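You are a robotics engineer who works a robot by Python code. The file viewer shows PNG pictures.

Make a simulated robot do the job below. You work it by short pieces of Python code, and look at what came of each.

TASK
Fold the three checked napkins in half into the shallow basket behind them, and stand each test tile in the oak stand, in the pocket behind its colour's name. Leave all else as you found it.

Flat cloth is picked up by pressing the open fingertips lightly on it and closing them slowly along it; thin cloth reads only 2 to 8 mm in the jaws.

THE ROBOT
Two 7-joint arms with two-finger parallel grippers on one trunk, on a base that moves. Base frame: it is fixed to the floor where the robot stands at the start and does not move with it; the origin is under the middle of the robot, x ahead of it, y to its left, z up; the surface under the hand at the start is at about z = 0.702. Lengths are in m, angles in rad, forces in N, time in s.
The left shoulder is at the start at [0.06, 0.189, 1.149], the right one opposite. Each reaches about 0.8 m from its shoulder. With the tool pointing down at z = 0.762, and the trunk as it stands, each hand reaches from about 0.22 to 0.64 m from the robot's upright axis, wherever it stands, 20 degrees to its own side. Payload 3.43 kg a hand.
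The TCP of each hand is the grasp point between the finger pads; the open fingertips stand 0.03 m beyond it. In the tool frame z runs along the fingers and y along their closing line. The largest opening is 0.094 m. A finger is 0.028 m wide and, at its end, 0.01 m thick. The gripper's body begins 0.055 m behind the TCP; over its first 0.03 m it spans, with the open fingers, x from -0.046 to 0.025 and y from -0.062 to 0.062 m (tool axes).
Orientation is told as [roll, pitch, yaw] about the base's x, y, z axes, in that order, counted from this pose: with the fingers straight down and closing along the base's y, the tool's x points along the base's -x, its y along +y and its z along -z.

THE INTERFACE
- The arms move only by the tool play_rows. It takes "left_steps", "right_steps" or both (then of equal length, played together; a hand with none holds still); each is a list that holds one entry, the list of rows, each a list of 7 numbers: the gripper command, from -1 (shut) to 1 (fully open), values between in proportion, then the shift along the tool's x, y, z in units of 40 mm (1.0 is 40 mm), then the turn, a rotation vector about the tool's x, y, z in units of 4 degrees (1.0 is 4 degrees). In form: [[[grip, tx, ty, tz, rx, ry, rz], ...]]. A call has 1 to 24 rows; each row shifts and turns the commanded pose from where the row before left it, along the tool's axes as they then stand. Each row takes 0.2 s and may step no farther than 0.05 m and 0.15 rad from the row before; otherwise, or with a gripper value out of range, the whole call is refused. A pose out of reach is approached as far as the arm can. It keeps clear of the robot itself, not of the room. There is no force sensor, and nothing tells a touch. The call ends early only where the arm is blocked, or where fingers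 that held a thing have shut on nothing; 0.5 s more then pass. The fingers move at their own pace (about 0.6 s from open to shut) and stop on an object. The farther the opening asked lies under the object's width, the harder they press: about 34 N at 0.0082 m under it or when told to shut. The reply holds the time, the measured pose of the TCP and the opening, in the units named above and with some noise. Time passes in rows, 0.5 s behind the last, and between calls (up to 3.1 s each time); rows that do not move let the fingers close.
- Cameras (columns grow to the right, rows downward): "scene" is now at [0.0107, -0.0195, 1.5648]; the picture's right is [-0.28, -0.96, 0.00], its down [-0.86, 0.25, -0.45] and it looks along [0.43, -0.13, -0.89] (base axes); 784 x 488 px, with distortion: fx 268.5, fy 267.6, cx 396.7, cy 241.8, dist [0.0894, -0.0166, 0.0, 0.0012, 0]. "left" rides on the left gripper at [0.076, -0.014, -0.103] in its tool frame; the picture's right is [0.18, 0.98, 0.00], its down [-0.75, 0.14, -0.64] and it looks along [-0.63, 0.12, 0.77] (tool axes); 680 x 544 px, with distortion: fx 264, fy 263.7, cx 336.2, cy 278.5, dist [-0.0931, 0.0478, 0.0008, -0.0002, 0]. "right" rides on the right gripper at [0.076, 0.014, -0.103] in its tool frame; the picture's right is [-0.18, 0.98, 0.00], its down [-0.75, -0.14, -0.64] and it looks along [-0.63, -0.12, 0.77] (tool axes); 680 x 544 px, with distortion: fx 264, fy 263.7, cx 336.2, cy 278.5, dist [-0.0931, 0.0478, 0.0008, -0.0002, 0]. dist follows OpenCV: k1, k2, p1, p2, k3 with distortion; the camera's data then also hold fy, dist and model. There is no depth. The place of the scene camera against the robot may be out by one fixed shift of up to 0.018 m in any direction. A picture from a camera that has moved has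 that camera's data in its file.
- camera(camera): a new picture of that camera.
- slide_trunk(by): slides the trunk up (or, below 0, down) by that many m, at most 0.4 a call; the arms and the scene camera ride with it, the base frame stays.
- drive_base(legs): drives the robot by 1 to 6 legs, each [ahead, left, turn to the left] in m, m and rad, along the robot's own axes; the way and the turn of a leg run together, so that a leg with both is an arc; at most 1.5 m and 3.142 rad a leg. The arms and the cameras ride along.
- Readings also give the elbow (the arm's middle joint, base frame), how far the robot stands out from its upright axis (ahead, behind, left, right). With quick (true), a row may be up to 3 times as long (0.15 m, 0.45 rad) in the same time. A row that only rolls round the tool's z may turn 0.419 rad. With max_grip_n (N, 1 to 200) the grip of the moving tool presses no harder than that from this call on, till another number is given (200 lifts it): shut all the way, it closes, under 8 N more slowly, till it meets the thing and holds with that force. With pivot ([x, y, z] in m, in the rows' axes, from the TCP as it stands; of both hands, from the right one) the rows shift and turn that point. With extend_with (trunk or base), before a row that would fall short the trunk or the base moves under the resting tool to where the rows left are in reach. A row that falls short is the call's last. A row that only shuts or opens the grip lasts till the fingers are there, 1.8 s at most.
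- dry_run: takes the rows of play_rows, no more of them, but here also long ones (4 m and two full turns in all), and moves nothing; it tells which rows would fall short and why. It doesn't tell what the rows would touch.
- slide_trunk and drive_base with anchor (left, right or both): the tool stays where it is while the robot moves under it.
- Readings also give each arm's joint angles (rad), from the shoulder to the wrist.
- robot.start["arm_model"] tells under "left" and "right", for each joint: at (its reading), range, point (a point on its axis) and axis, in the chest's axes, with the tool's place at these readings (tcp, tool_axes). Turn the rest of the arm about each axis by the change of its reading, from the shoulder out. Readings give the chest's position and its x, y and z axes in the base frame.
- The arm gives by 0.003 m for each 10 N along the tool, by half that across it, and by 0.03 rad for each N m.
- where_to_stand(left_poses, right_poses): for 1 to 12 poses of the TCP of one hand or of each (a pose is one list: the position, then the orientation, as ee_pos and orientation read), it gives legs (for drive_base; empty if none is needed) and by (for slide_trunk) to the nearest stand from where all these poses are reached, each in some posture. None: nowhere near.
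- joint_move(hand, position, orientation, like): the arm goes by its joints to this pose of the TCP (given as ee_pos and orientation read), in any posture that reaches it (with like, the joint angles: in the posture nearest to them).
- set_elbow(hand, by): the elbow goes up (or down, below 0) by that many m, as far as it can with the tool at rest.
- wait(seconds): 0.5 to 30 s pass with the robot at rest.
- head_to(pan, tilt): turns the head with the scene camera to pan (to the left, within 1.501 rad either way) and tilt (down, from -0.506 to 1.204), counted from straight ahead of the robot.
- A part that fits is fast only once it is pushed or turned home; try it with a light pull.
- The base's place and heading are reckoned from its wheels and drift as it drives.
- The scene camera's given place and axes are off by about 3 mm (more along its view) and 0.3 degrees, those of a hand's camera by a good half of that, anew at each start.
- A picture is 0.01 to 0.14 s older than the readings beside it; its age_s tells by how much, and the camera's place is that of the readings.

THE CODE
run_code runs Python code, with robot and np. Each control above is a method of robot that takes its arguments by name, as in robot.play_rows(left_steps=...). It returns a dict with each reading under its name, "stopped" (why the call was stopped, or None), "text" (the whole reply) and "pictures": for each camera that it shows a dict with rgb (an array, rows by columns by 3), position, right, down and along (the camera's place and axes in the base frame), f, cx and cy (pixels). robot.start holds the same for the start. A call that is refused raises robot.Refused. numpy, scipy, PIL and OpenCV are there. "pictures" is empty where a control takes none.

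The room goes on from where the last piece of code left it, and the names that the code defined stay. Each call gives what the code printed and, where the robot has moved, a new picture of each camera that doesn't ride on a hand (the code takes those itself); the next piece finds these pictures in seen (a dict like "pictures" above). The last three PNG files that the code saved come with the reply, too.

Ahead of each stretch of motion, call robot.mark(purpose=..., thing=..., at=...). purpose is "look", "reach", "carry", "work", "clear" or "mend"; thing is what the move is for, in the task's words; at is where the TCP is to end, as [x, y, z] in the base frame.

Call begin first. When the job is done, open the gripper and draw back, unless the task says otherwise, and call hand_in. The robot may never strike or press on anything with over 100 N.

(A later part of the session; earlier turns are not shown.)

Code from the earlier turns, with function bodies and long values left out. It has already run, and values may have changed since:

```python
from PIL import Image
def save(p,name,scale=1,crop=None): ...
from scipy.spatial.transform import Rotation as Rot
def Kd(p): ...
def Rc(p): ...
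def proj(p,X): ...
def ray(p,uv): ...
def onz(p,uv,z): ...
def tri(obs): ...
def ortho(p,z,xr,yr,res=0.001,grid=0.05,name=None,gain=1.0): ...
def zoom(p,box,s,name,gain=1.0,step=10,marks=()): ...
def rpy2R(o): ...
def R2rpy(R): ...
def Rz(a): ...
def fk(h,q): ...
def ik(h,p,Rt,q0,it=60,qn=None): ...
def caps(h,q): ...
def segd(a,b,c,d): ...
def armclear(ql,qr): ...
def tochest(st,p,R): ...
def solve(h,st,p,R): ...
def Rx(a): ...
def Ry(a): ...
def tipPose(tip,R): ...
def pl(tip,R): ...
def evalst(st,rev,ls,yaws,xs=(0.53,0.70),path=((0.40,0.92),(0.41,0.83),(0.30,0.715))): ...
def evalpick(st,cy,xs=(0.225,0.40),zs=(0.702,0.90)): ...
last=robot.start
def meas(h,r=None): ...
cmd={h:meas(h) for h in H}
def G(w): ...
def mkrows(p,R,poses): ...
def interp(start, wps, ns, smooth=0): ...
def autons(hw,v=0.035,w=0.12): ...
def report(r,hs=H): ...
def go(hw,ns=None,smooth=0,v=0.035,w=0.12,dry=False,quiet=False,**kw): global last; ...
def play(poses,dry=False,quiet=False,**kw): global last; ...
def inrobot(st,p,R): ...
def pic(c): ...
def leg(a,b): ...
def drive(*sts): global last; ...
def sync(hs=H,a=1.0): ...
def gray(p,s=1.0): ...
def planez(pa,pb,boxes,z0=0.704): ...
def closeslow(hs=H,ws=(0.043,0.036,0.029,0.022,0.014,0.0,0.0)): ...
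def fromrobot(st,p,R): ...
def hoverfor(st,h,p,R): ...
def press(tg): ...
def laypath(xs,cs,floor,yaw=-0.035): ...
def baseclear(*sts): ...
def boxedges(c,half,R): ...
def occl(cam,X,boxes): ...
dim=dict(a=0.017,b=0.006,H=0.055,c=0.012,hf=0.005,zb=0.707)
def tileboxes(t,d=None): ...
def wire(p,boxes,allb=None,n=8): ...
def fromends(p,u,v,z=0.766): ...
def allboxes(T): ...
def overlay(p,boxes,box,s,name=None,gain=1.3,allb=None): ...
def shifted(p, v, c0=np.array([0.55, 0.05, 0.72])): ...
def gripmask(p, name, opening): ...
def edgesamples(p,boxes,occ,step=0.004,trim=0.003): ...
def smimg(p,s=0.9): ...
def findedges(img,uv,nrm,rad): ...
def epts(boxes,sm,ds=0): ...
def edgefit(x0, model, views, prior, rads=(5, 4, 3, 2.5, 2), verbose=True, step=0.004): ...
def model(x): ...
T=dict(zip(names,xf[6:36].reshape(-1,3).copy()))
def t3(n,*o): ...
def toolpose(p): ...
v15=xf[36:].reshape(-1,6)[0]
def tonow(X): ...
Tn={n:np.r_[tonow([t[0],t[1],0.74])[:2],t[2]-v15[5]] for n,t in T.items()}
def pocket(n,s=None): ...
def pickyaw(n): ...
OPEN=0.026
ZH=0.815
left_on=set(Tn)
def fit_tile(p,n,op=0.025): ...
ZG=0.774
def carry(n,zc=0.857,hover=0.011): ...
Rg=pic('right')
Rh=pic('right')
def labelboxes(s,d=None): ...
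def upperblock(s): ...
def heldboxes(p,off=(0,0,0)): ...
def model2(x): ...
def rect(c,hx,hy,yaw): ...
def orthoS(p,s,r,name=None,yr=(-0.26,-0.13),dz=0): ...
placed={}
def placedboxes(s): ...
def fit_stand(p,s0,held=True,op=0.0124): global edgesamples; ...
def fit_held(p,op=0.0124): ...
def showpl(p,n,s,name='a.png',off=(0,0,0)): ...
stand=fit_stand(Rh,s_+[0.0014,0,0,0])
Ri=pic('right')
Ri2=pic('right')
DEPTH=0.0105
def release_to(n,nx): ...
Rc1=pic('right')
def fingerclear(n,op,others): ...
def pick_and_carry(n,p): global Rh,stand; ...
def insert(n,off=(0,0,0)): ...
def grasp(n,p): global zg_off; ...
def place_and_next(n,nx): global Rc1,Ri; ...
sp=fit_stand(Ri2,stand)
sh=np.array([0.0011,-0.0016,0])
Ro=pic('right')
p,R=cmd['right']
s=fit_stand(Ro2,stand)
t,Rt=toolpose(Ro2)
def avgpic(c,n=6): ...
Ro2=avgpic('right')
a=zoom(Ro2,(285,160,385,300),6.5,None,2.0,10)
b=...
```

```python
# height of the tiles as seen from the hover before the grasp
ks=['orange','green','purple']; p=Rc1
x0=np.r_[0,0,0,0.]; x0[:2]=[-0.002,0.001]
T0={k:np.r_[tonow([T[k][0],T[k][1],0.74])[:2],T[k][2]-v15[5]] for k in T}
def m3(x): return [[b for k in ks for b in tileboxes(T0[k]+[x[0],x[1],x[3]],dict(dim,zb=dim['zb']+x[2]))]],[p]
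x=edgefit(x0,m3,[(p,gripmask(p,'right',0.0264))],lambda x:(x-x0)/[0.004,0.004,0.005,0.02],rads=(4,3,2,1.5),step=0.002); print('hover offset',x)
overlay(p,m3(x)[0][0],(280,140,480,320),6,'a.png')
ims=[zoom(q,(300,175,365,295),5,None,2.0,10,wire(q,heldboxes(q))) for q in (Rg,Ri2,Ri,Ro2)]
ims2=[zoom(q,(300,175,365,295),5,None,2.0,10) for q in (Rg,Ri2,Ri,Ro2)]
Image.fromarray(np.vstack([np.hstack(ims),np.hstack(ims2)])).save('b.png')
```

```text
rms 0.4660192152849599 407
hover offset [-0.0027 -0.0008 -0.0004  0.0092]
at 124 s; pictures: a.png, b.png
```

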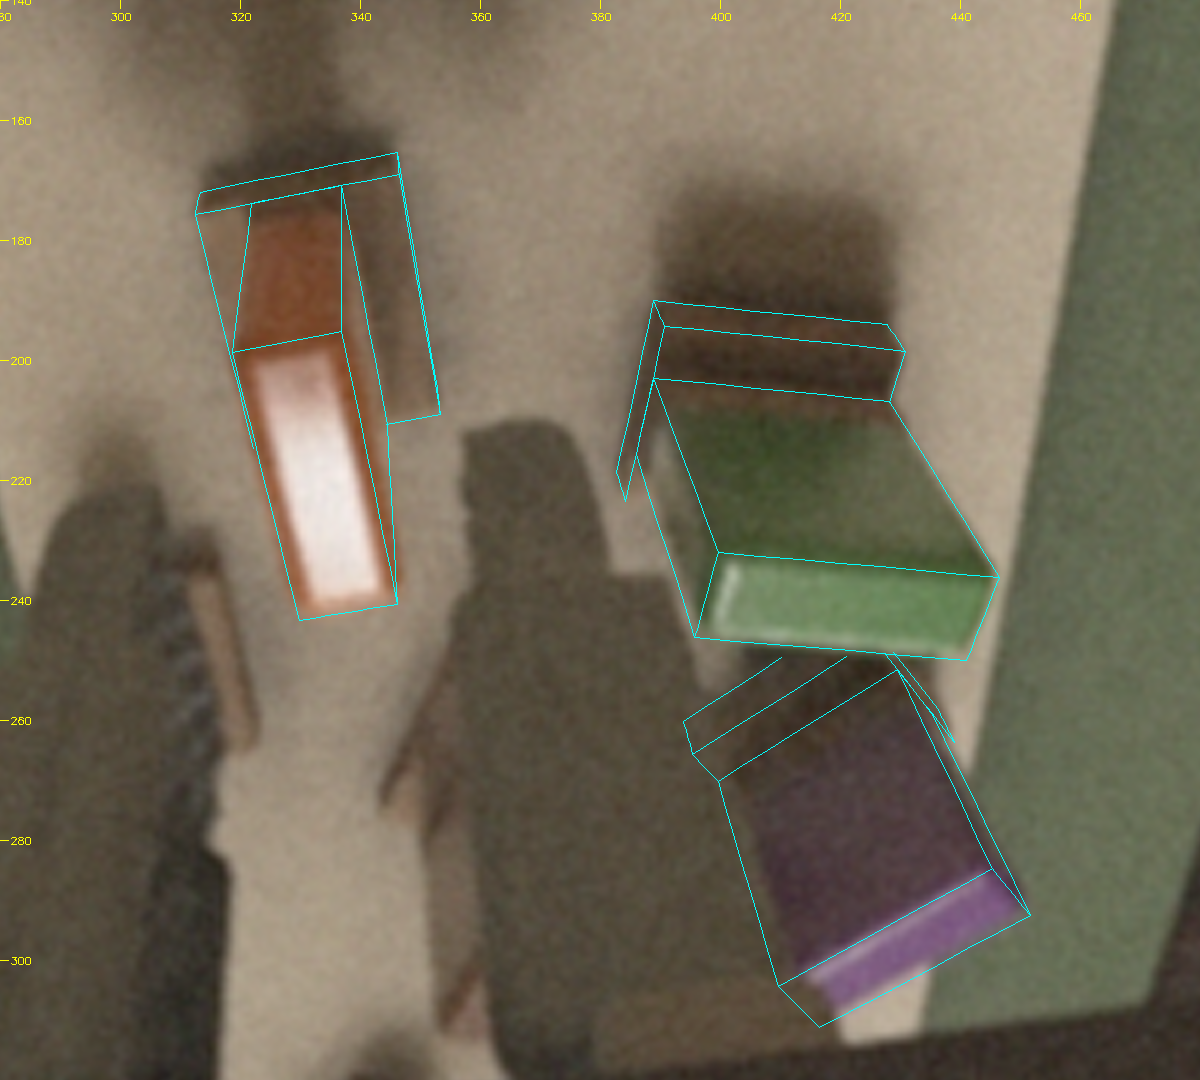

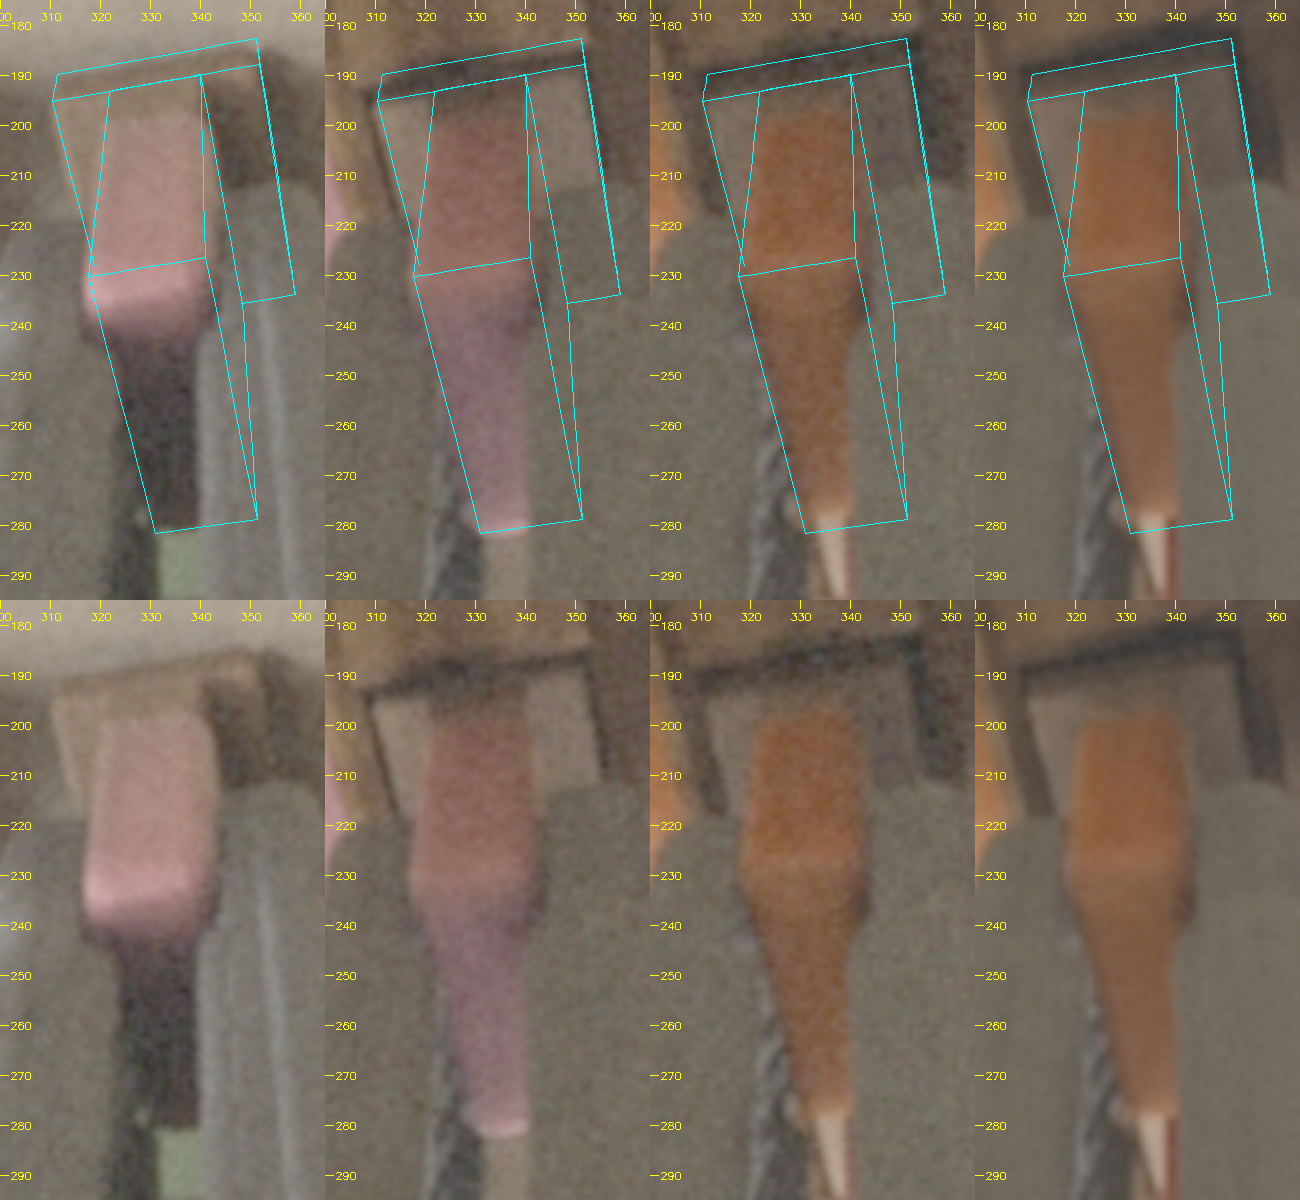

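```python
p,R=cmd['right']
r=go({'right':[(np.r_[p[:2],0.7825],R,-1)]},ns=[3])
Ro3=avgpic('right'); s=fit_stand(Ro3,stand); t,Rt=toolpose(Ro3); print(pocket('orange',s)-t)
zoom(Ro3,(270,150,410,300),7,'a.png',2.0,10);
```

```text
right tcp [ 0.5049 -0.2197  0.7864] rpy [-0.003  0.002 -1.588] open 0.0124 dp mm [-0.6  1.5  3.9] dR [0.002 0.003 0.003]
t 124.6 base [0.1379, 0.084, 0.513] chest z 1.1467 stopped None
[-0.0002 -0.0004 -0.0555]
at 125 s; pictures: scene, a.png
```

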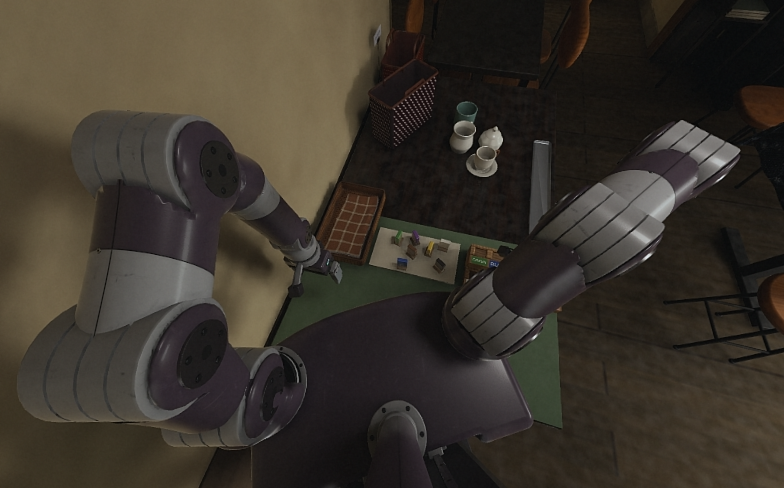

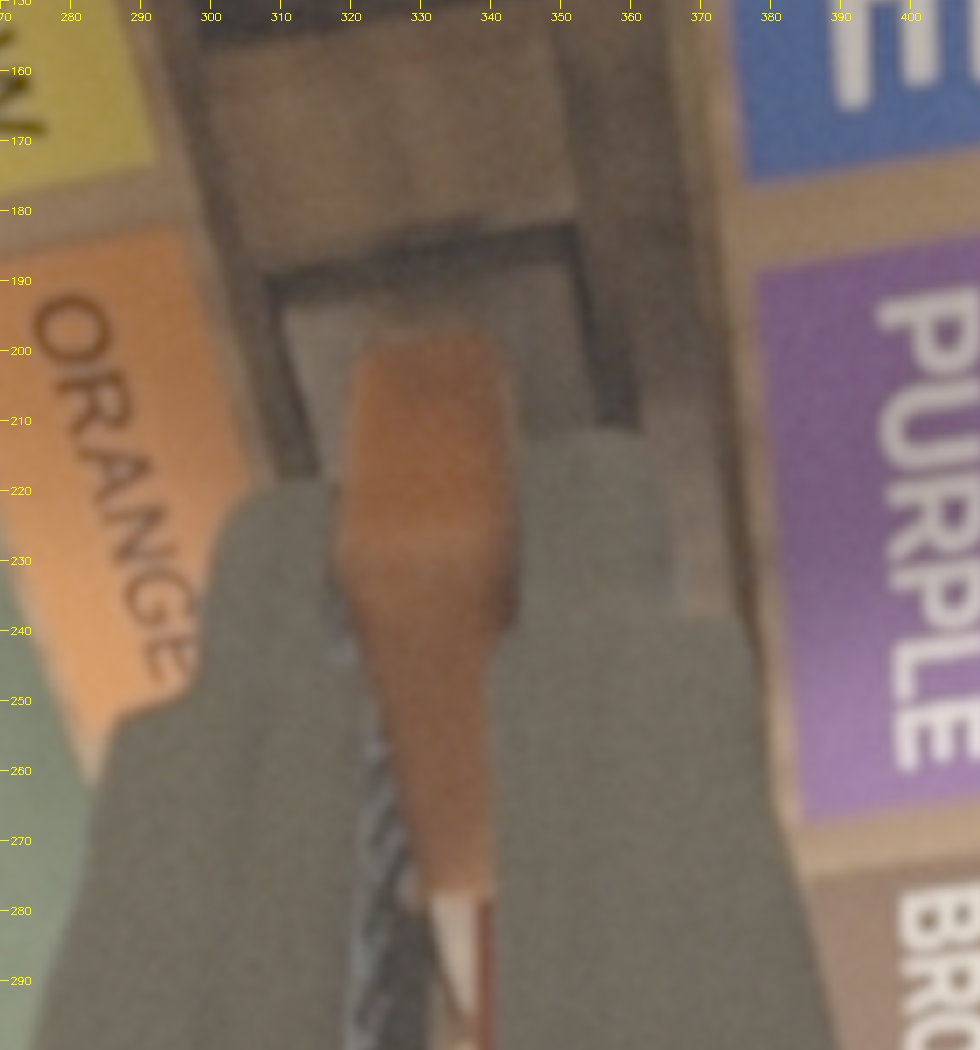

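```python
robot.mark(purpose='clear',thing='orange test tile',at=[0.505,-0.22,0.822])
p,R=cmd['right']; pm=meas('right')[0]
q=np.r_[pm[0],pm[1],0.7858]
play({'right':[[q,R,-1],[q,R,G(0.020)]]},quiet=True)
Ro4=avgpic('right')
r=go({'right':[(q+[0,0,0.012],R,G(0.02)),(np.r_[q[:2],0.822],R,G(0.02))]},ns=[1,1])
Ro5=avgpic('right'); s=fit_stand(Ro5,stand,False,0.02); print(s)
def fit_placed(p,n,s,op=0.02):
    pk=pocket(n,s); x0=np.array([0,0,0,0,0,0.])
    def m(x):
        Rm=Rot.from_rotvec(x[3:]).as_matrix()@Rz(s[3]); c=pk-[0,0,DEPTH]+x[:3]
        return [[(c+Rm@(b[0]-[0,0,dim['zb']]),b[1],Rm) for b in tileboxes([0,0,0])]],[p]
    x=edgefit(x0,m,[(p,gripmask(p,'right',op))],lambda x:x/[0.002,0.002,0.004,0.03,0.03,0.05],rads=(4,3,2,1.5),step=0.002)
    return x,m(x)[0][0],m(x0)[0][0]
x,B,B0=fit_placed(Ro5,'orange',s); print(x)
a=zoom(Ro4,(290,150,380,300),5,None,2.0,10); b=zoom(Ro5,(290,130,380,280),5,None,2.0,10); c=zoom(Ro5,(290,130,380,280),5,None,2.0,10,wire(Ro5,B0))
Image.fromarray(np.hstack([a,b,c])).save('a.png')
```

```text
right tcp [ 0.5042 -0.2188  0.8228] rpy [-0.002 -0.002 -1.588] open 0.0204 dp mm [-0.7  0.9  0.8] dR [-0.002  0.002  0.003]
t 126.4 base [0.1379, 0.084, 0.513] chest z 1.1483 stopped None
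[ 0.5069 -0.108   0.7301 -0.0196]
rms 0.39678481495126106 175
[ 0.0003  0.0021  0.0045  0.0199  0.0144 -0.0064]
at 126 s; pictures: scene, a.png
```

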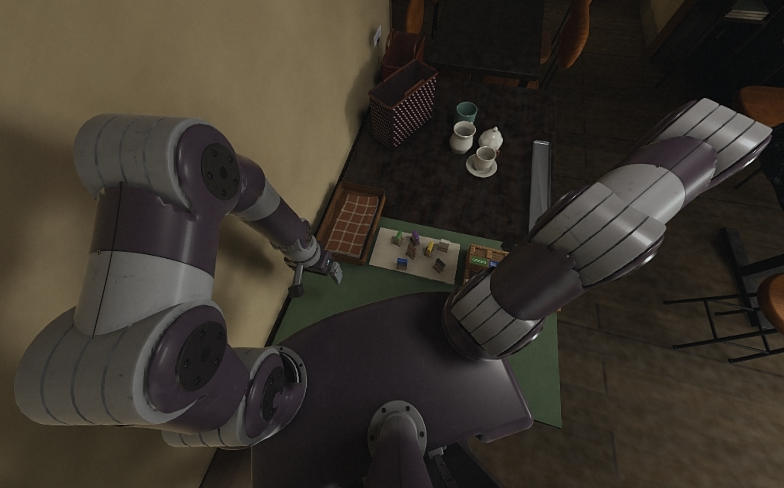

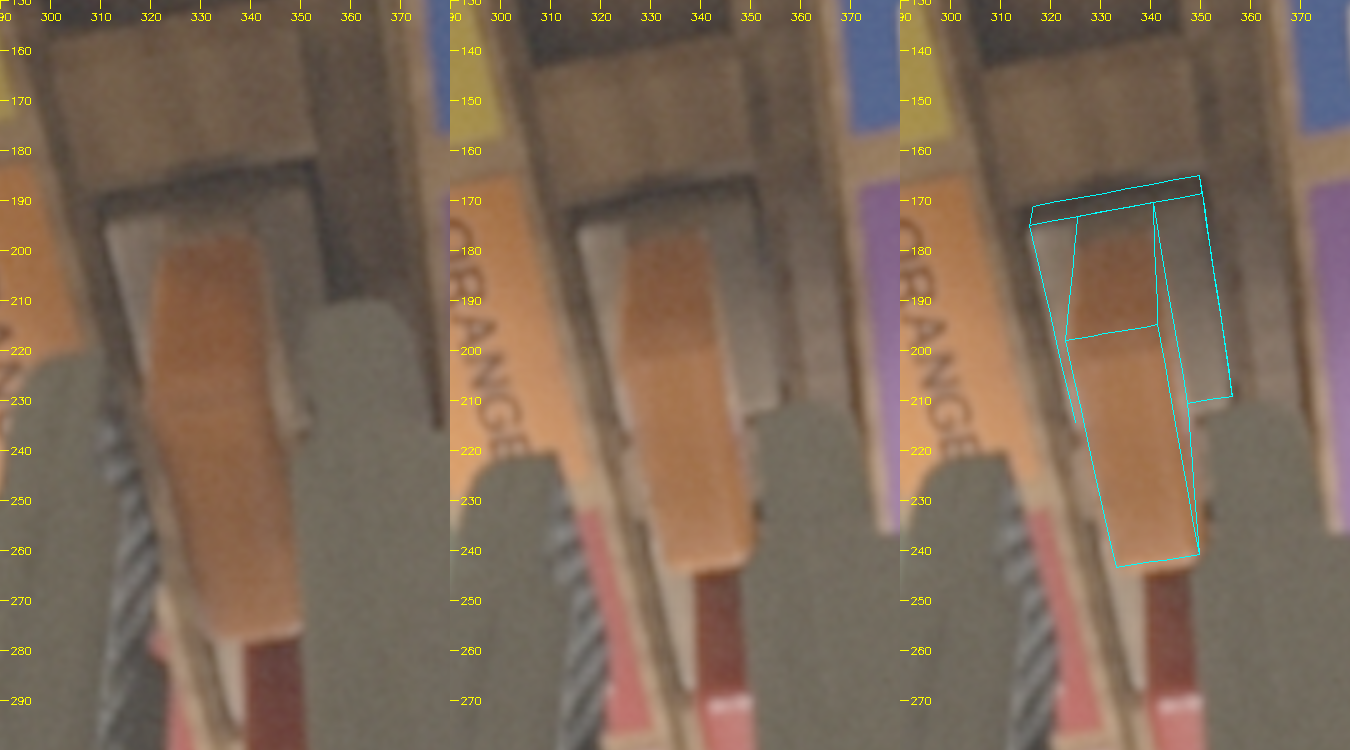

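```python
placed['orange']=1
def to_next(nx):
    p,R=cmd['right']; Rk=rpy2R([0,0,pickyaw(nx)]); xy=Tn[nx][:2]; u=xy-p[:2]; u/=np.linalg.norm(u)
    robot.mark(purpose='reach',thing=nx+' test tile',at=[float(xy[0]),float(xy[1]),ZG])
    wps=[(np.r_[p[:2]+0.04*u,max(p[2],0.83)+0.004],R,G(OPEN)),(np.r_[xy-0.015*u,0.825],Rk,G(OPEN)),(np.r_[xy,ZH],Rk,G(OPEN))]
    return go({'right':wps},ns=autons({'right':wps},0.042,0.14))
to_next('yellow')
Rc1=avgpic('right',4); Sc=avgpic('scene',4)
overlay(Rc1,[b for k in left_on for b in tileboxes(Tn[k])]+placedboxes(stand),(0,60,480,340),2.8,'r.png')
a=zoom(Sc,(490,240,580,325),8,None,1.5,0); Image.fromarray(a).save('s.png')
```

```text
right tcp [0.5608 0.0493 0.8151] rpy [-0.004  0.005 -0.159] open 0.0264 dp mm [-0.8  0.8  0.1] dR [-0.003  0.006  0.001]
t 129.5 base [0.1379, 0.084, 0.513] chest z 1.1484 stopped None
at 129 s; pictures: scene, r.png, s.png
```

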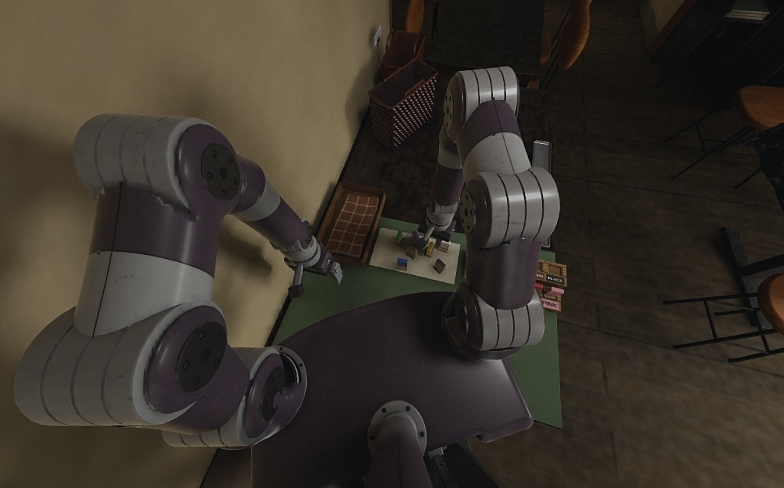

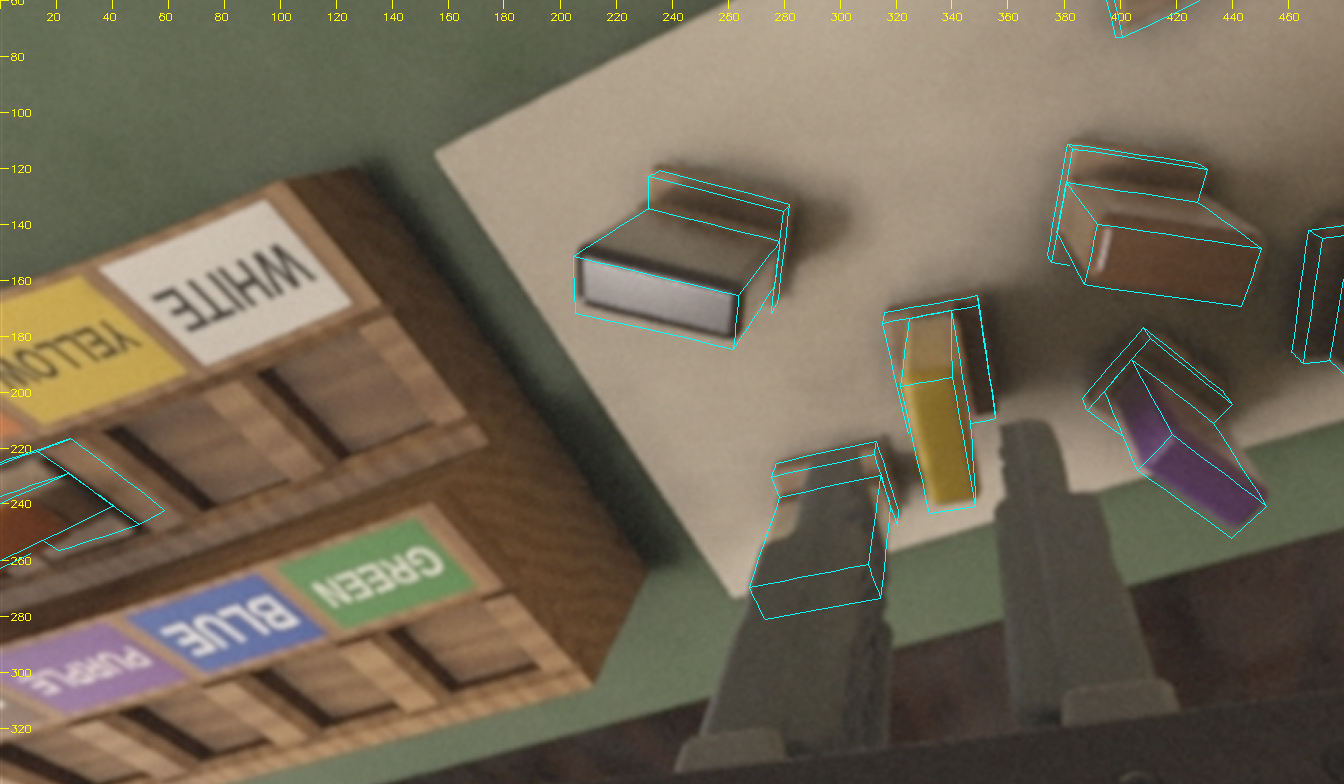

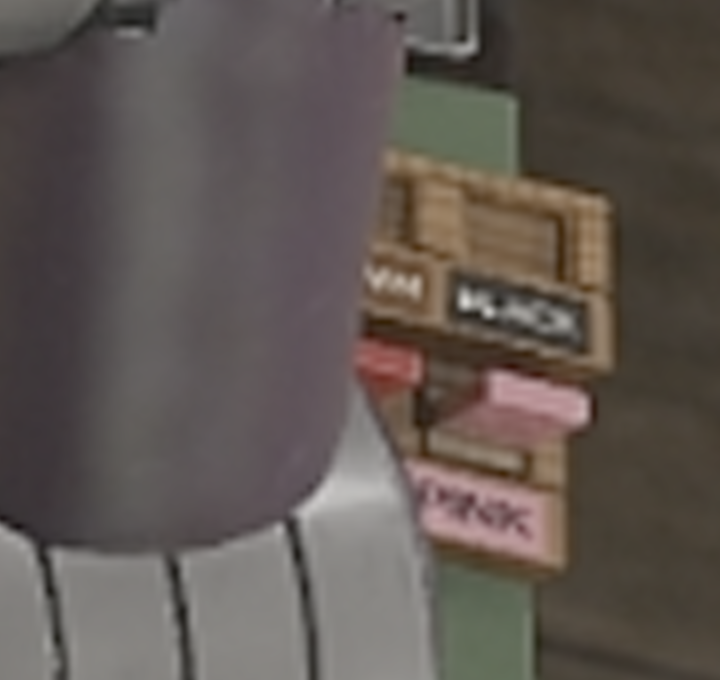

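```python
def fit_tile(p,n,op=0.025):
    ks=[k for k in left_on if np.linalg.norm(Tn[k][:2]-Tn[n][:2])<0.08]; i=ks.index(n)
    oth=[b for k in left_on if k not in ks for b in tileboxes(Tn[k])]+gripmask(p,'right',op)
    def m(x): return [[b for j,k in enumerate(ks) for b in tileboxes(Tn[k]+np.r_[x[:2],0]+x[2+3*j:5+3*j])]],[p]
    x0=np.zeros(2+3*len(ks)); sg=np.r_[0.004,0.004,np.tile([0.0004,0.0004,0.008],len(ks))]
    x=edgefit(x0,m,[(p,oth)],lambda x:x/sg,rads=(5,3,2,1.5),verbose=False,step=0.002)
    d=np.r_[x[:2],0]+x[2+3*i:5+3*i]; print(n,'delta',d,'common',x[:2]); return Tn[n]+d
def fit_held(p,op=0.0124):
    t,Rt=toolpose(p)
    fing=[(t+Rt@np.array([0,s_*(op/2+0.008),-0.01]),np.array([0.013,0.008,0.04]),Rt) for s_ in (-1,1)]
    return edgefit(np.zeros(3),lambda x:([heldboxes(p,x)],[p]),[(p,fing)],lambda x:x/[0.001,0.0005,0.001],rads=(3,2,1.5),verbose=False,step=0.0015)
def pick_and_carry(n,p):
    global stand,Rh,Rg
    grasp(n,p); Rg=avgpic('right',4); carry(n)
    Rh=avgpic('right',4); s=fit_stand(Rh,stand); print('stand',s,'delta',s-stand,'held',fit_held(Rg),fit_held(Rh)); stand=s
    print('pocket - tcp',pocket(n)-toolpose(Rh)[0])
    a=zoom(Rg,(295,170,370,295),6,None,1.6,10);b=zoom(Rh,(295,170,370,295),6,None,1.8,10)
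    c=zoom(Rh,(230,50,430,300),3,None,1.5,0,wire(Rh,labelboxes(stand)+heldboxes(Rh),labelboxes(stand)+heldboxes(Rh)+placedboxes(stand))+[rect(pocket(n),0.0175,0.021,stand[3])])
    Image.fromarray(np.hstack([a,b,c])).save('a.png')
print('orange',fit_held(Ro3),'pink',fit_held(Ri2))
pick_and_carry('yellow',Rc1)
```

```text
orange [0.0006 0.     0.001 ] pink [-0.001  -0.0004  0.0001]
yellow delta [-0.0017  0.0013  0.0075] common [-0.0014  0.0013]
right tcp [0.5589 0.0503 0.7742] rpy [ 0.    -0.002 -0.152] open 0.0124 dp mm [-0.9  0.5  0.2] dR [-0.    -0.002  0.   ]
t 132.4 base [0.1379, 0.084, 0.513] chest z 1.1484 stopped None
right tcp [ 0.5055 -0.1636  0.8034] rpy [ 0.005  0.002 -1.588] open 0.0124 dp mm [-0.1  0.3 -0.9] dR [ 0.002 -0.005  0.003]
t 136.3 base [0.1379, 0.084, 0.513] chest z 1.1483 stopped None
stand [ 0.5069 -0.1081  0.7309 -0.0202] delta [ 0.0003 -0.0002  0.0001 -0.0004] held [ 0.0001 -0.0003 -0.0002] [-0.0005 -0.0007  0.0016]
pocket - tcp [ 0.0003 -0.0009 -0.0725]
at 136 s; pictures: scene, a.png
```

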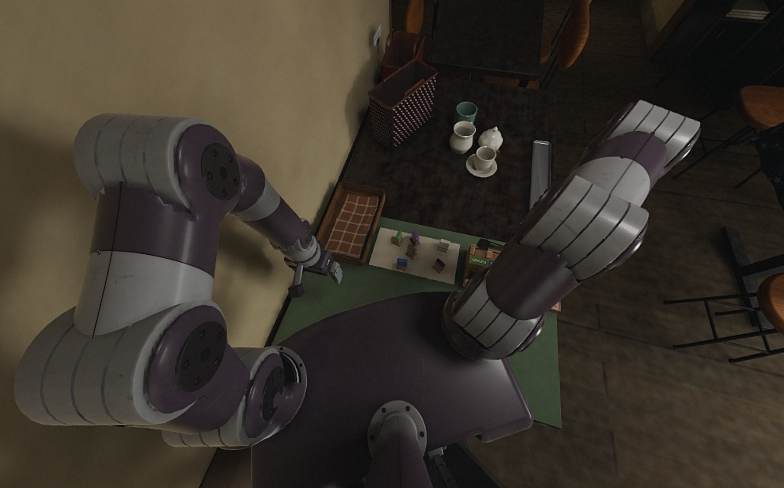

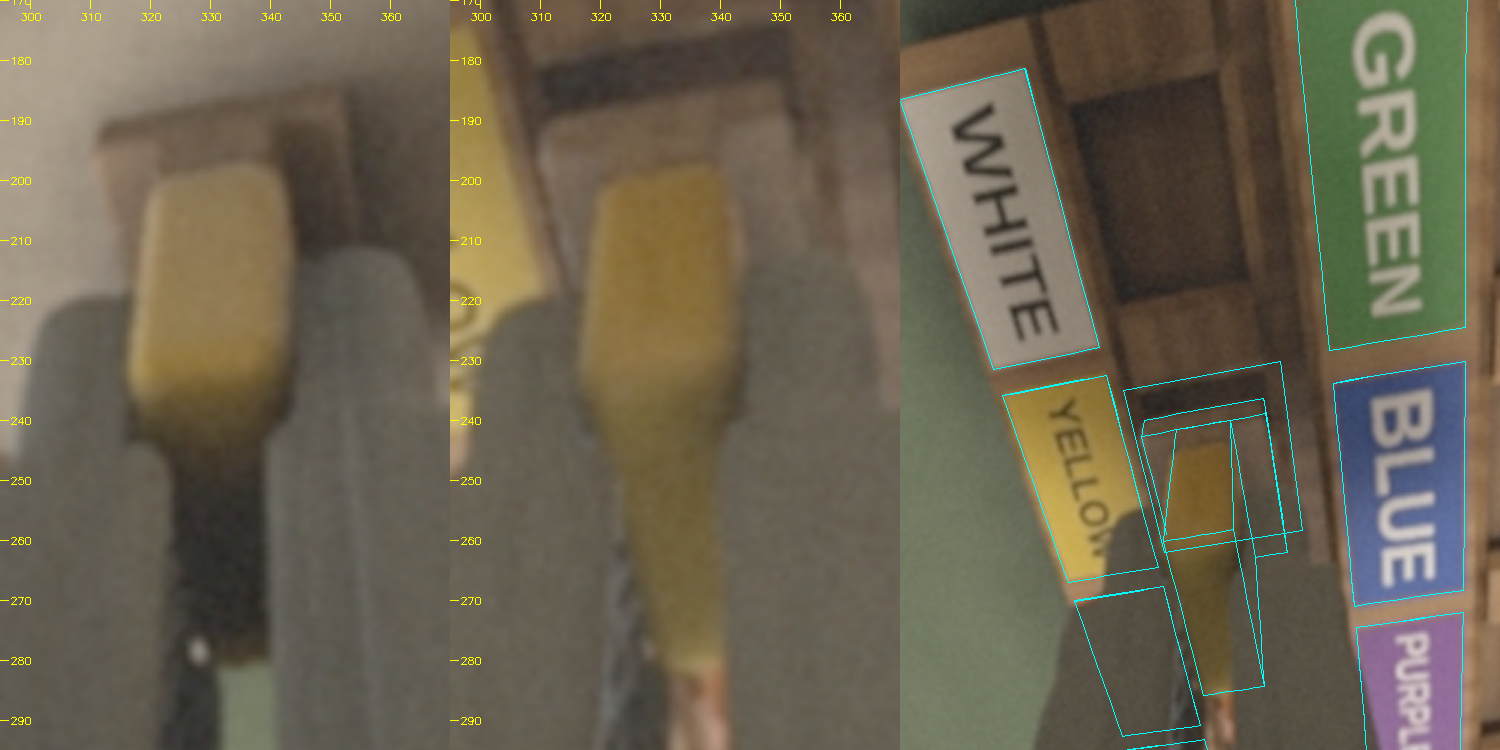

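```python
def place_and_next(n,nx,off=None):
    global Rc1,Ri
    if off is None: off=np.clip((fit_held(Rg)+fit_held(Rh))/2,-0.002,0.002)*[0.7,0.6,0]+[0,0,zg_off]
    d=insert(n,off); Ri=avgpic('right',3); a=zoom(Ri,(200,100,480,300),2.5,None,1.6,0)
    Image.fromarray(a).save('r.png')
    assert d>0.0085,'not seated'
    if nx is None: return
    release_to(n,nx); Rc1=avgpic('right',4)
    b=overlay(Rc1,[b for k in left_on for b in tileboxes(Tn[k])],(200,100,480,300),2.5)
    Image.fromarray(np.hstack([a,b])).save('r.png')
place_and_next('yellow','white')
```

```text
right tcp [ 0.5062 -0.1643  0.782 ] rpy [-0.004 -0.002 -1.592] open 0.0124 dp mm [ 0.1 -0.4  0.9] dR [-0.002  0.004 -0.001]
t 137.4 base [0.1379, 0.084, 0.513] chest z 1.1484 stopped None
foot below mouth: 11.6 mm
right tcp [0.5894 0.004  0.8148] rpy [-0.002  0.    -1.682] open 0.0264 dp mm [-0.1  0.3 -0.2] dR [ 0.     0.002 -0.   ]
t 140.1 base [0.1379, 0.084, 0.513] chest z 1.1514 stopped None
at 140 s; pictures: scene, r.png
```

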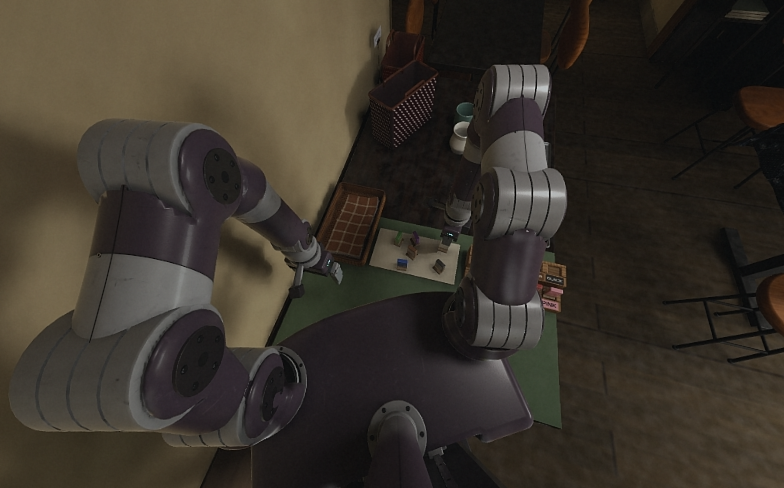

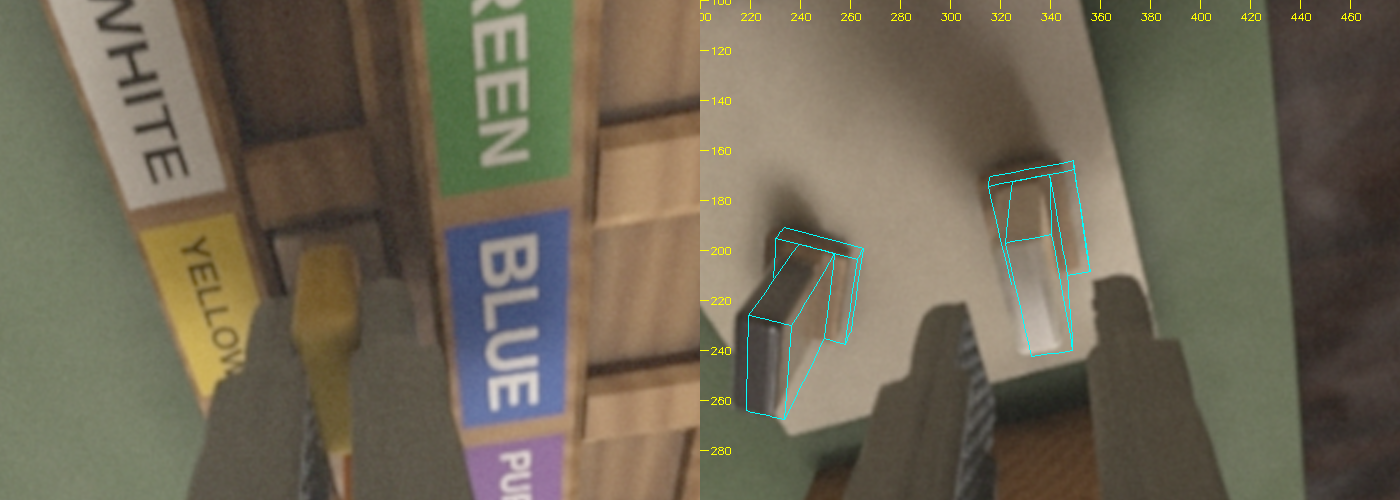

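```python
def prefit(n,p):
    for k in left_on: pass
    Tn[n]=fit_tile(p,n); x0=Tn[n].copy()
    overlay(p,tileboxes(Tn[n]),(280,140,390,270),7,'a.png')
for k in left_on: Tn[k]=Tn[k]+[-0.002,0.001,0.005]
prefit('white',Rc1)
```

```text
white delta [-0.0011  0.0005  0.0033] common [-0.0011  0.0005]
at 140 s; pictures: a.png
```

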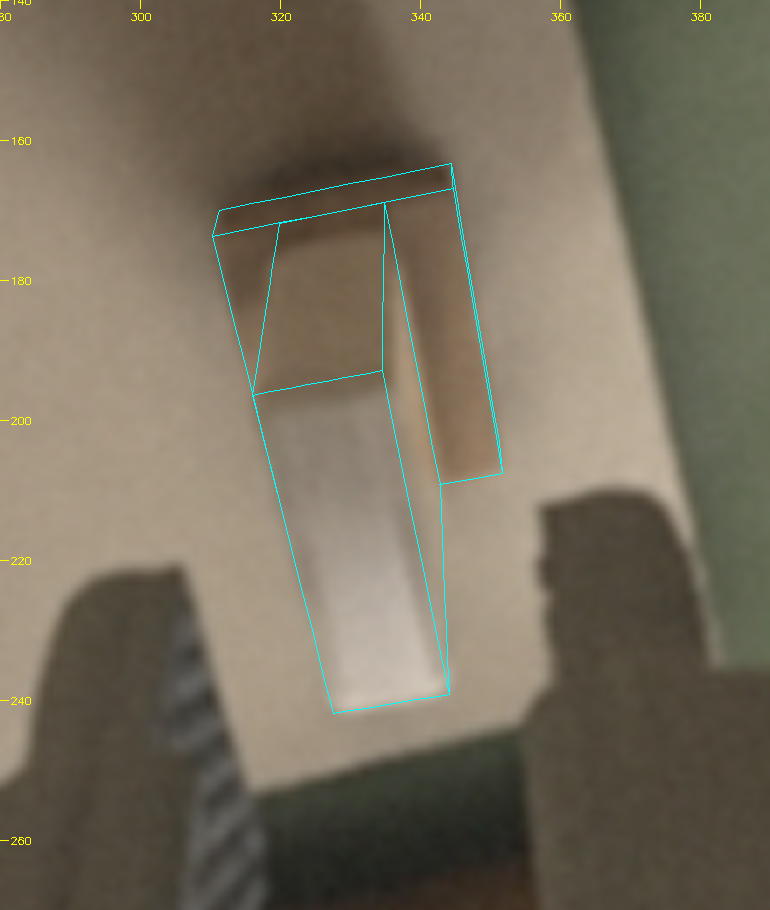

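```python
pick_and_carry('white',Rc1)
```

```text
white delta [-0.      0.      0.0021] common [-0.0005  0.0003]
right tcp [0.5863 0.0045 0.7743] rpy [ 0.003  0.002 -1.674] open 0.0124 dp mm [-0.1 -0.7  0.3] dR [ 0.002 -0.003 -0.003]
t 143.4 base [0.1379, 0.084, 0.513] chest z 1.1513 stopped None
right tcp [ 0.5073 -0.1087  0.8045] rpy [-0.004  0.    -1.595] open 0.0124 dp mm [ 0.4 -0.6  0.1] dR [ 0.     0.004 -0.004]
t 145.9 base [0.1379, 0.084, 0.513] chest z 1.1553 stopped None
stand [ 0.5065 -0.1087  0.7312 -0.0247] delta [-0.0004 -0.0006  0.0003 -0.0044] held [-0.0002 -0.0005 -0.0003] [-0.0001 -0.0005 -0.0004]
pocket - tcp [-0.0007 -0.0004 -0.0732]
at 146 s; pictures: scene, a.png
```

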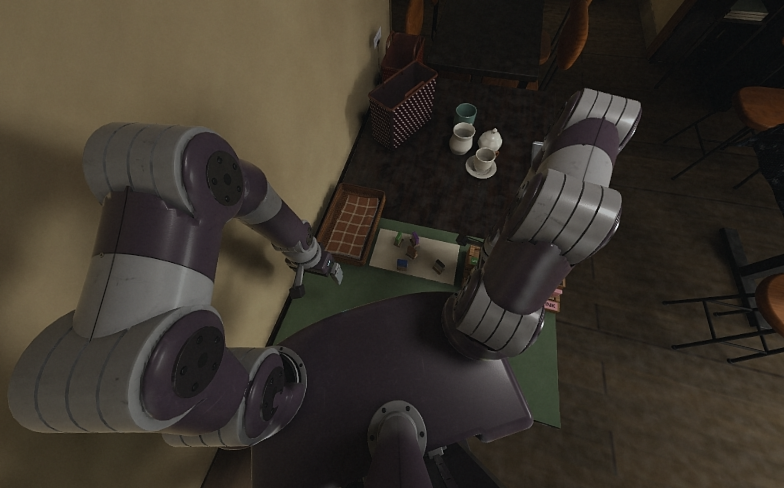

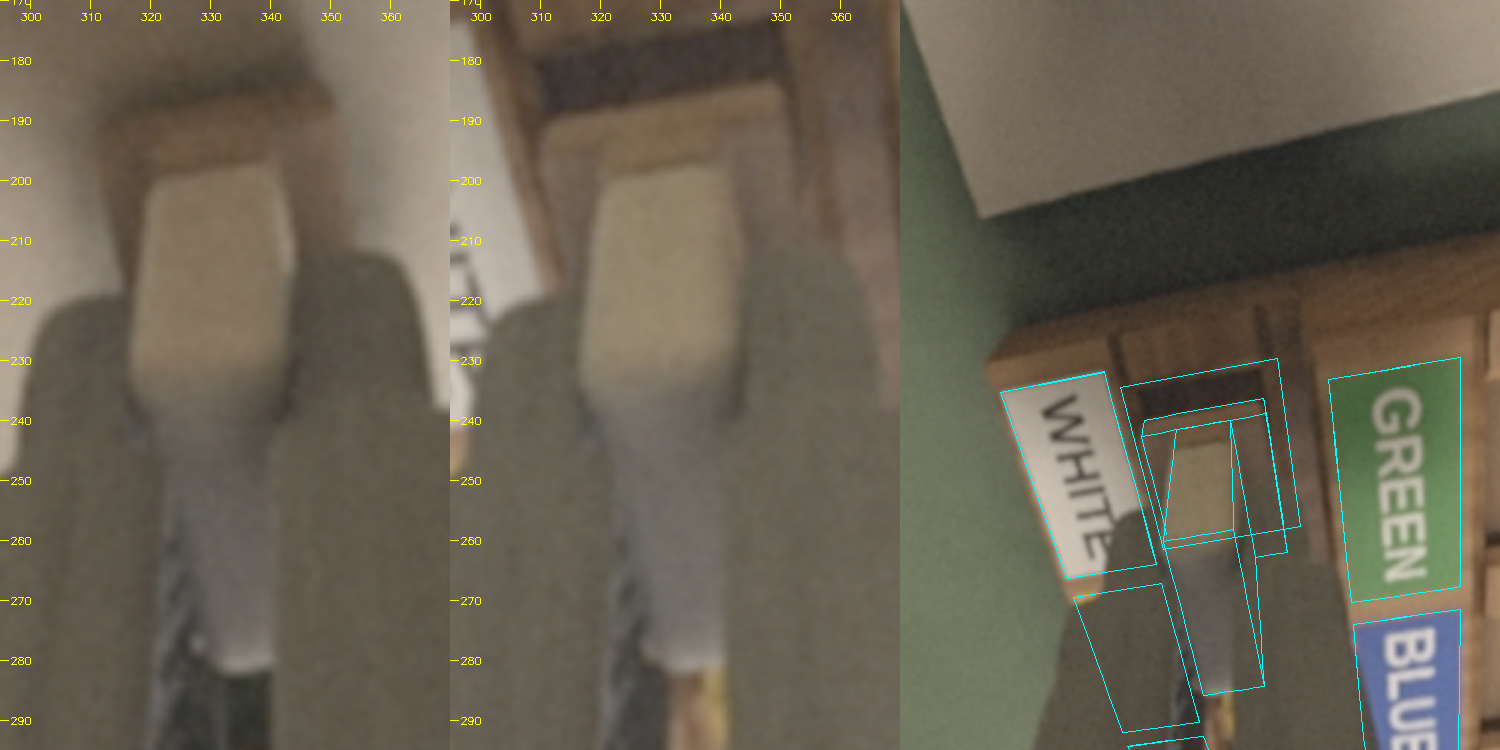

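```python
place_and_next('white','black')
```

```text
right tcp [ 0.5074 -0.1082  0.7823] rpy [ 0.003  0.003 -1.595] open 0.0124 dp mm [0.5 0.4 0.8] dR [ 0.003 -0.003  0.   ]
t 147.1 base [0.1379, 0.084, 0.513] chest z 1.1485 stopped None
foot below mouth: 11.7 mm
right tcp [0.5083 0.0074 0.8153] rpy [ 0.002 -0.002 -2.157] open 0.0264 dp mm [-0.9  0.9  0.3] dR [-0.003 -0.001  0.003]
t 150.5 base [0.1379, 0.084, 0.513] chest z 1.1484 stopped None
at 150 s; pictures: scene, r.png
```

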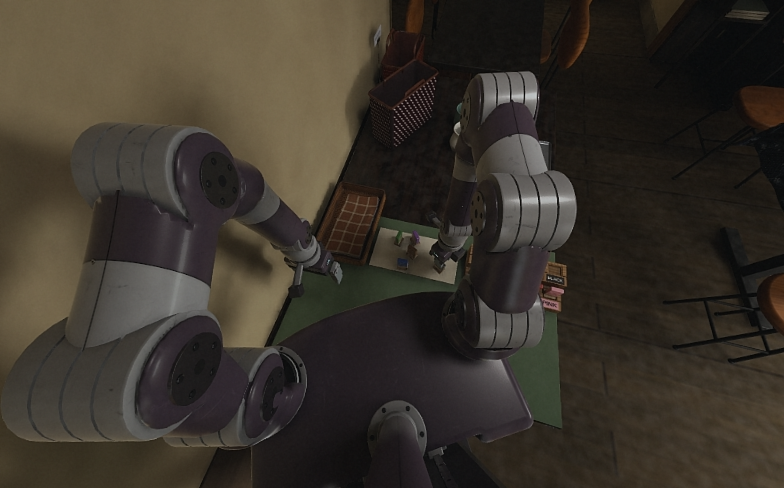

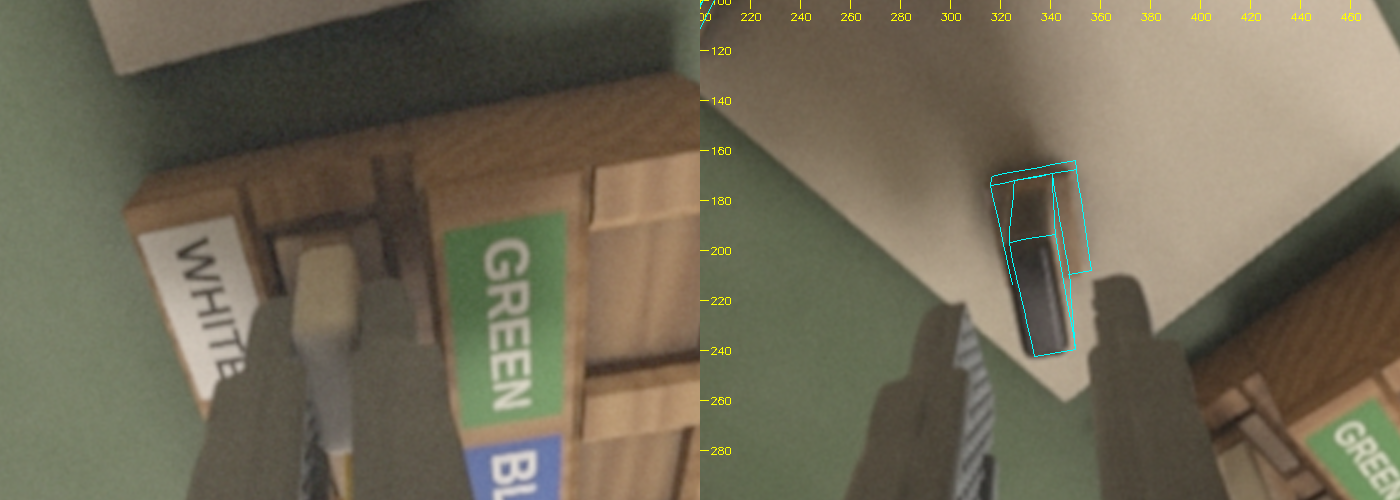

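```python
_carry=carry
def carry(n): return _carry(n,zc=0.866)
stand=np.array([0.5072,-0.1072,0.7306,-0.0204])
pick_and_carry('black',Rc1)
overlay(Rh,placedboxes(stand),(60,0,400,330),3.6,'b.png',1.5);
```

```text
black delta [-0.0027  0.0005  0.0027] common [-0.0027  0.0004]
right tcp [0.5072 0.0062 0.7736] rpy [ 0.     0.    -2.156] open 0.0124 dp mm [ 0.6 -0.7 -0.4] dR [0.    0.    0.001]
t 153.3 base [0.1379, 0.084, 0.513] chest z 1.1484 stopped None
STOP clock: 155.8
left_ee_pos: [0.3618, 0.3305, 0.8897]
left_orientation: [0.002, 0.005, -0.002]
left_opening: 0.094
left_joint angles: [-0.307, 0.164, 0.887, 1.902, -0.014, 0.194, -0.197]
left_elbow: [0.278, 0.313, 1.354]
right_ee_pos: [0.546, -0.197, 0.861]
right_orientation: [0.002, -0.001, -1.808]
right_opening: 0.0124
right_joint angles: [1.025, 0.841, -0.021, 2.316, -0.337, 0.002, 1.637]
right_elbow: [0.5131, -0.179, 1.3371]
right hand out of reach, approached as far as the arm can: row 9 (row 9: the arm can't take that pose from this posture; short by 0.043 m and 0.07 rad)
right joints allow a turn about the tool's z of: [4.538, -6.283]
trunk travel left (down, up): [-0.721, 0.269]
robot x, y, heading: [0.1379, 0.084, 0.513]
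stands out: [0.36, 0.26, 0.27, 0.5]
chest position: [0.1435, 0.0811, 1.1484]
chest axes: [[0.87, 0.4931, -0.001], [-0.4931, 0.87, 0.0012], [0.0014, -0.0006, 1.0]]
head pan, tilt: [-0.283, 1.105]
left tcp [0.3618 0.3305 0.8897] rpy [ 0.002  0.005 -0.002] open 0.094 dp mm [ 1.8  0.5 -0.3] dR [ 0.002  0.005 -0.002]
right tcp [ 0.546 -0.197  0.861] rpy [ 0.002 -0.001 -1.808] open 0.0124 dp mm [-26.6 135.6  26.9] dR [-0.001 -0.002 -0.217]
t 155.8 base [0.1379, 0.084, 0.513] chest z 1.1484 stopped None
Traceback (most recent call last):
  File "code73", line 3, in carry
    def carry(n): return _carry(n,zc=0.866)
                         ~~~~~~^^^^^^^^^^^^
  File "code51", line 23, in carry
    return go({'right':wps},ns=ns,smooth=1)
  File "code12", line 46, in go
    return play(poses,dry,quiet,**kw)
  File "code12", line 62, in play
    raise RuntimeError('stopped')
RuntimeError: stopped
at 156 s; pictures: scene
```

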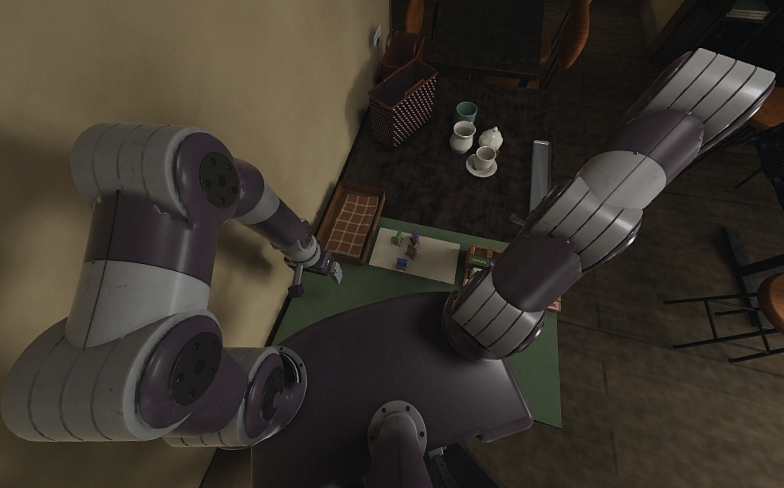

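```python
Rx_=avgpic('right',3); zoom(Rx_,(100,0,560,330),2.6,'a.png',1.5,0)
n='black'; Rs=rpy2R([0,0,stand[3]-np.pi/2]); pk=pocket(n); zt=pk[2]+(ZG-dim['zb'])+0.011
wps=[(np.r_[pk[:2]+[-0.003,0.015],0.85],Rs,-1),(np.r_[pk[:2],zt],Rs,-1)]
go({'right':wps},ns=[4,1],dry=True)
go({'right':wps},ns=[8,1],dry=True)
# posture family at this pose
q0=np.array(last['right_joint angles']); x,R,_,_=fk('right',q0)
for q3 in (-0.3,0,0.3,0.6,0.9):
    from scipy.optimize import fsolve
    def f(v):
        q=np.array([q0[0],v[0],q3,v[1],0,v[2],q0[6]]); xx,RR,pts,_=fk('right',q); u=np.array([np.cos(q0[0]),-np.sin(q0[0]),0])
        return [(xx-x)@u,xx[2]-x[2],RR[:,2]@u]
    v=fsolve(f,[0.8,2.2,0.1]); print(q3,v,'elbow z',fk('right',[q0[0],v[0],q3,v[1],0,v[2],q0[6]])[2][3][2]+1.148)
```

```text
dry 5 every row is in reach
dry 9 right hand would fall short: row 2, 3, 4, 5, 6, 7, 8 (row 2: the arm can't take that pose from this posture; short by 0.017 m and 0.035 rad; another posture of the arm reaches the last pose; with extend_with the robot looks for a place from which the rows are in reach)
-0.3 [0.9846 2.4535 0.0042] elbow z 1.3375154315474254
0 [0.8302 2.3013 0.0108] elbow z 1.3372744771411984
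0.3 [0.6639 2.1314 0.047 ] elbow z 1.3357335178007868
0.6 [0.4868 1.9445 0.111 ] elbow z 1.332143588920462
0.9 [0.3008 1.7413 0.2002] elbow z 1.3253441688942285
at 156 s; pictures: scene, a.png
```

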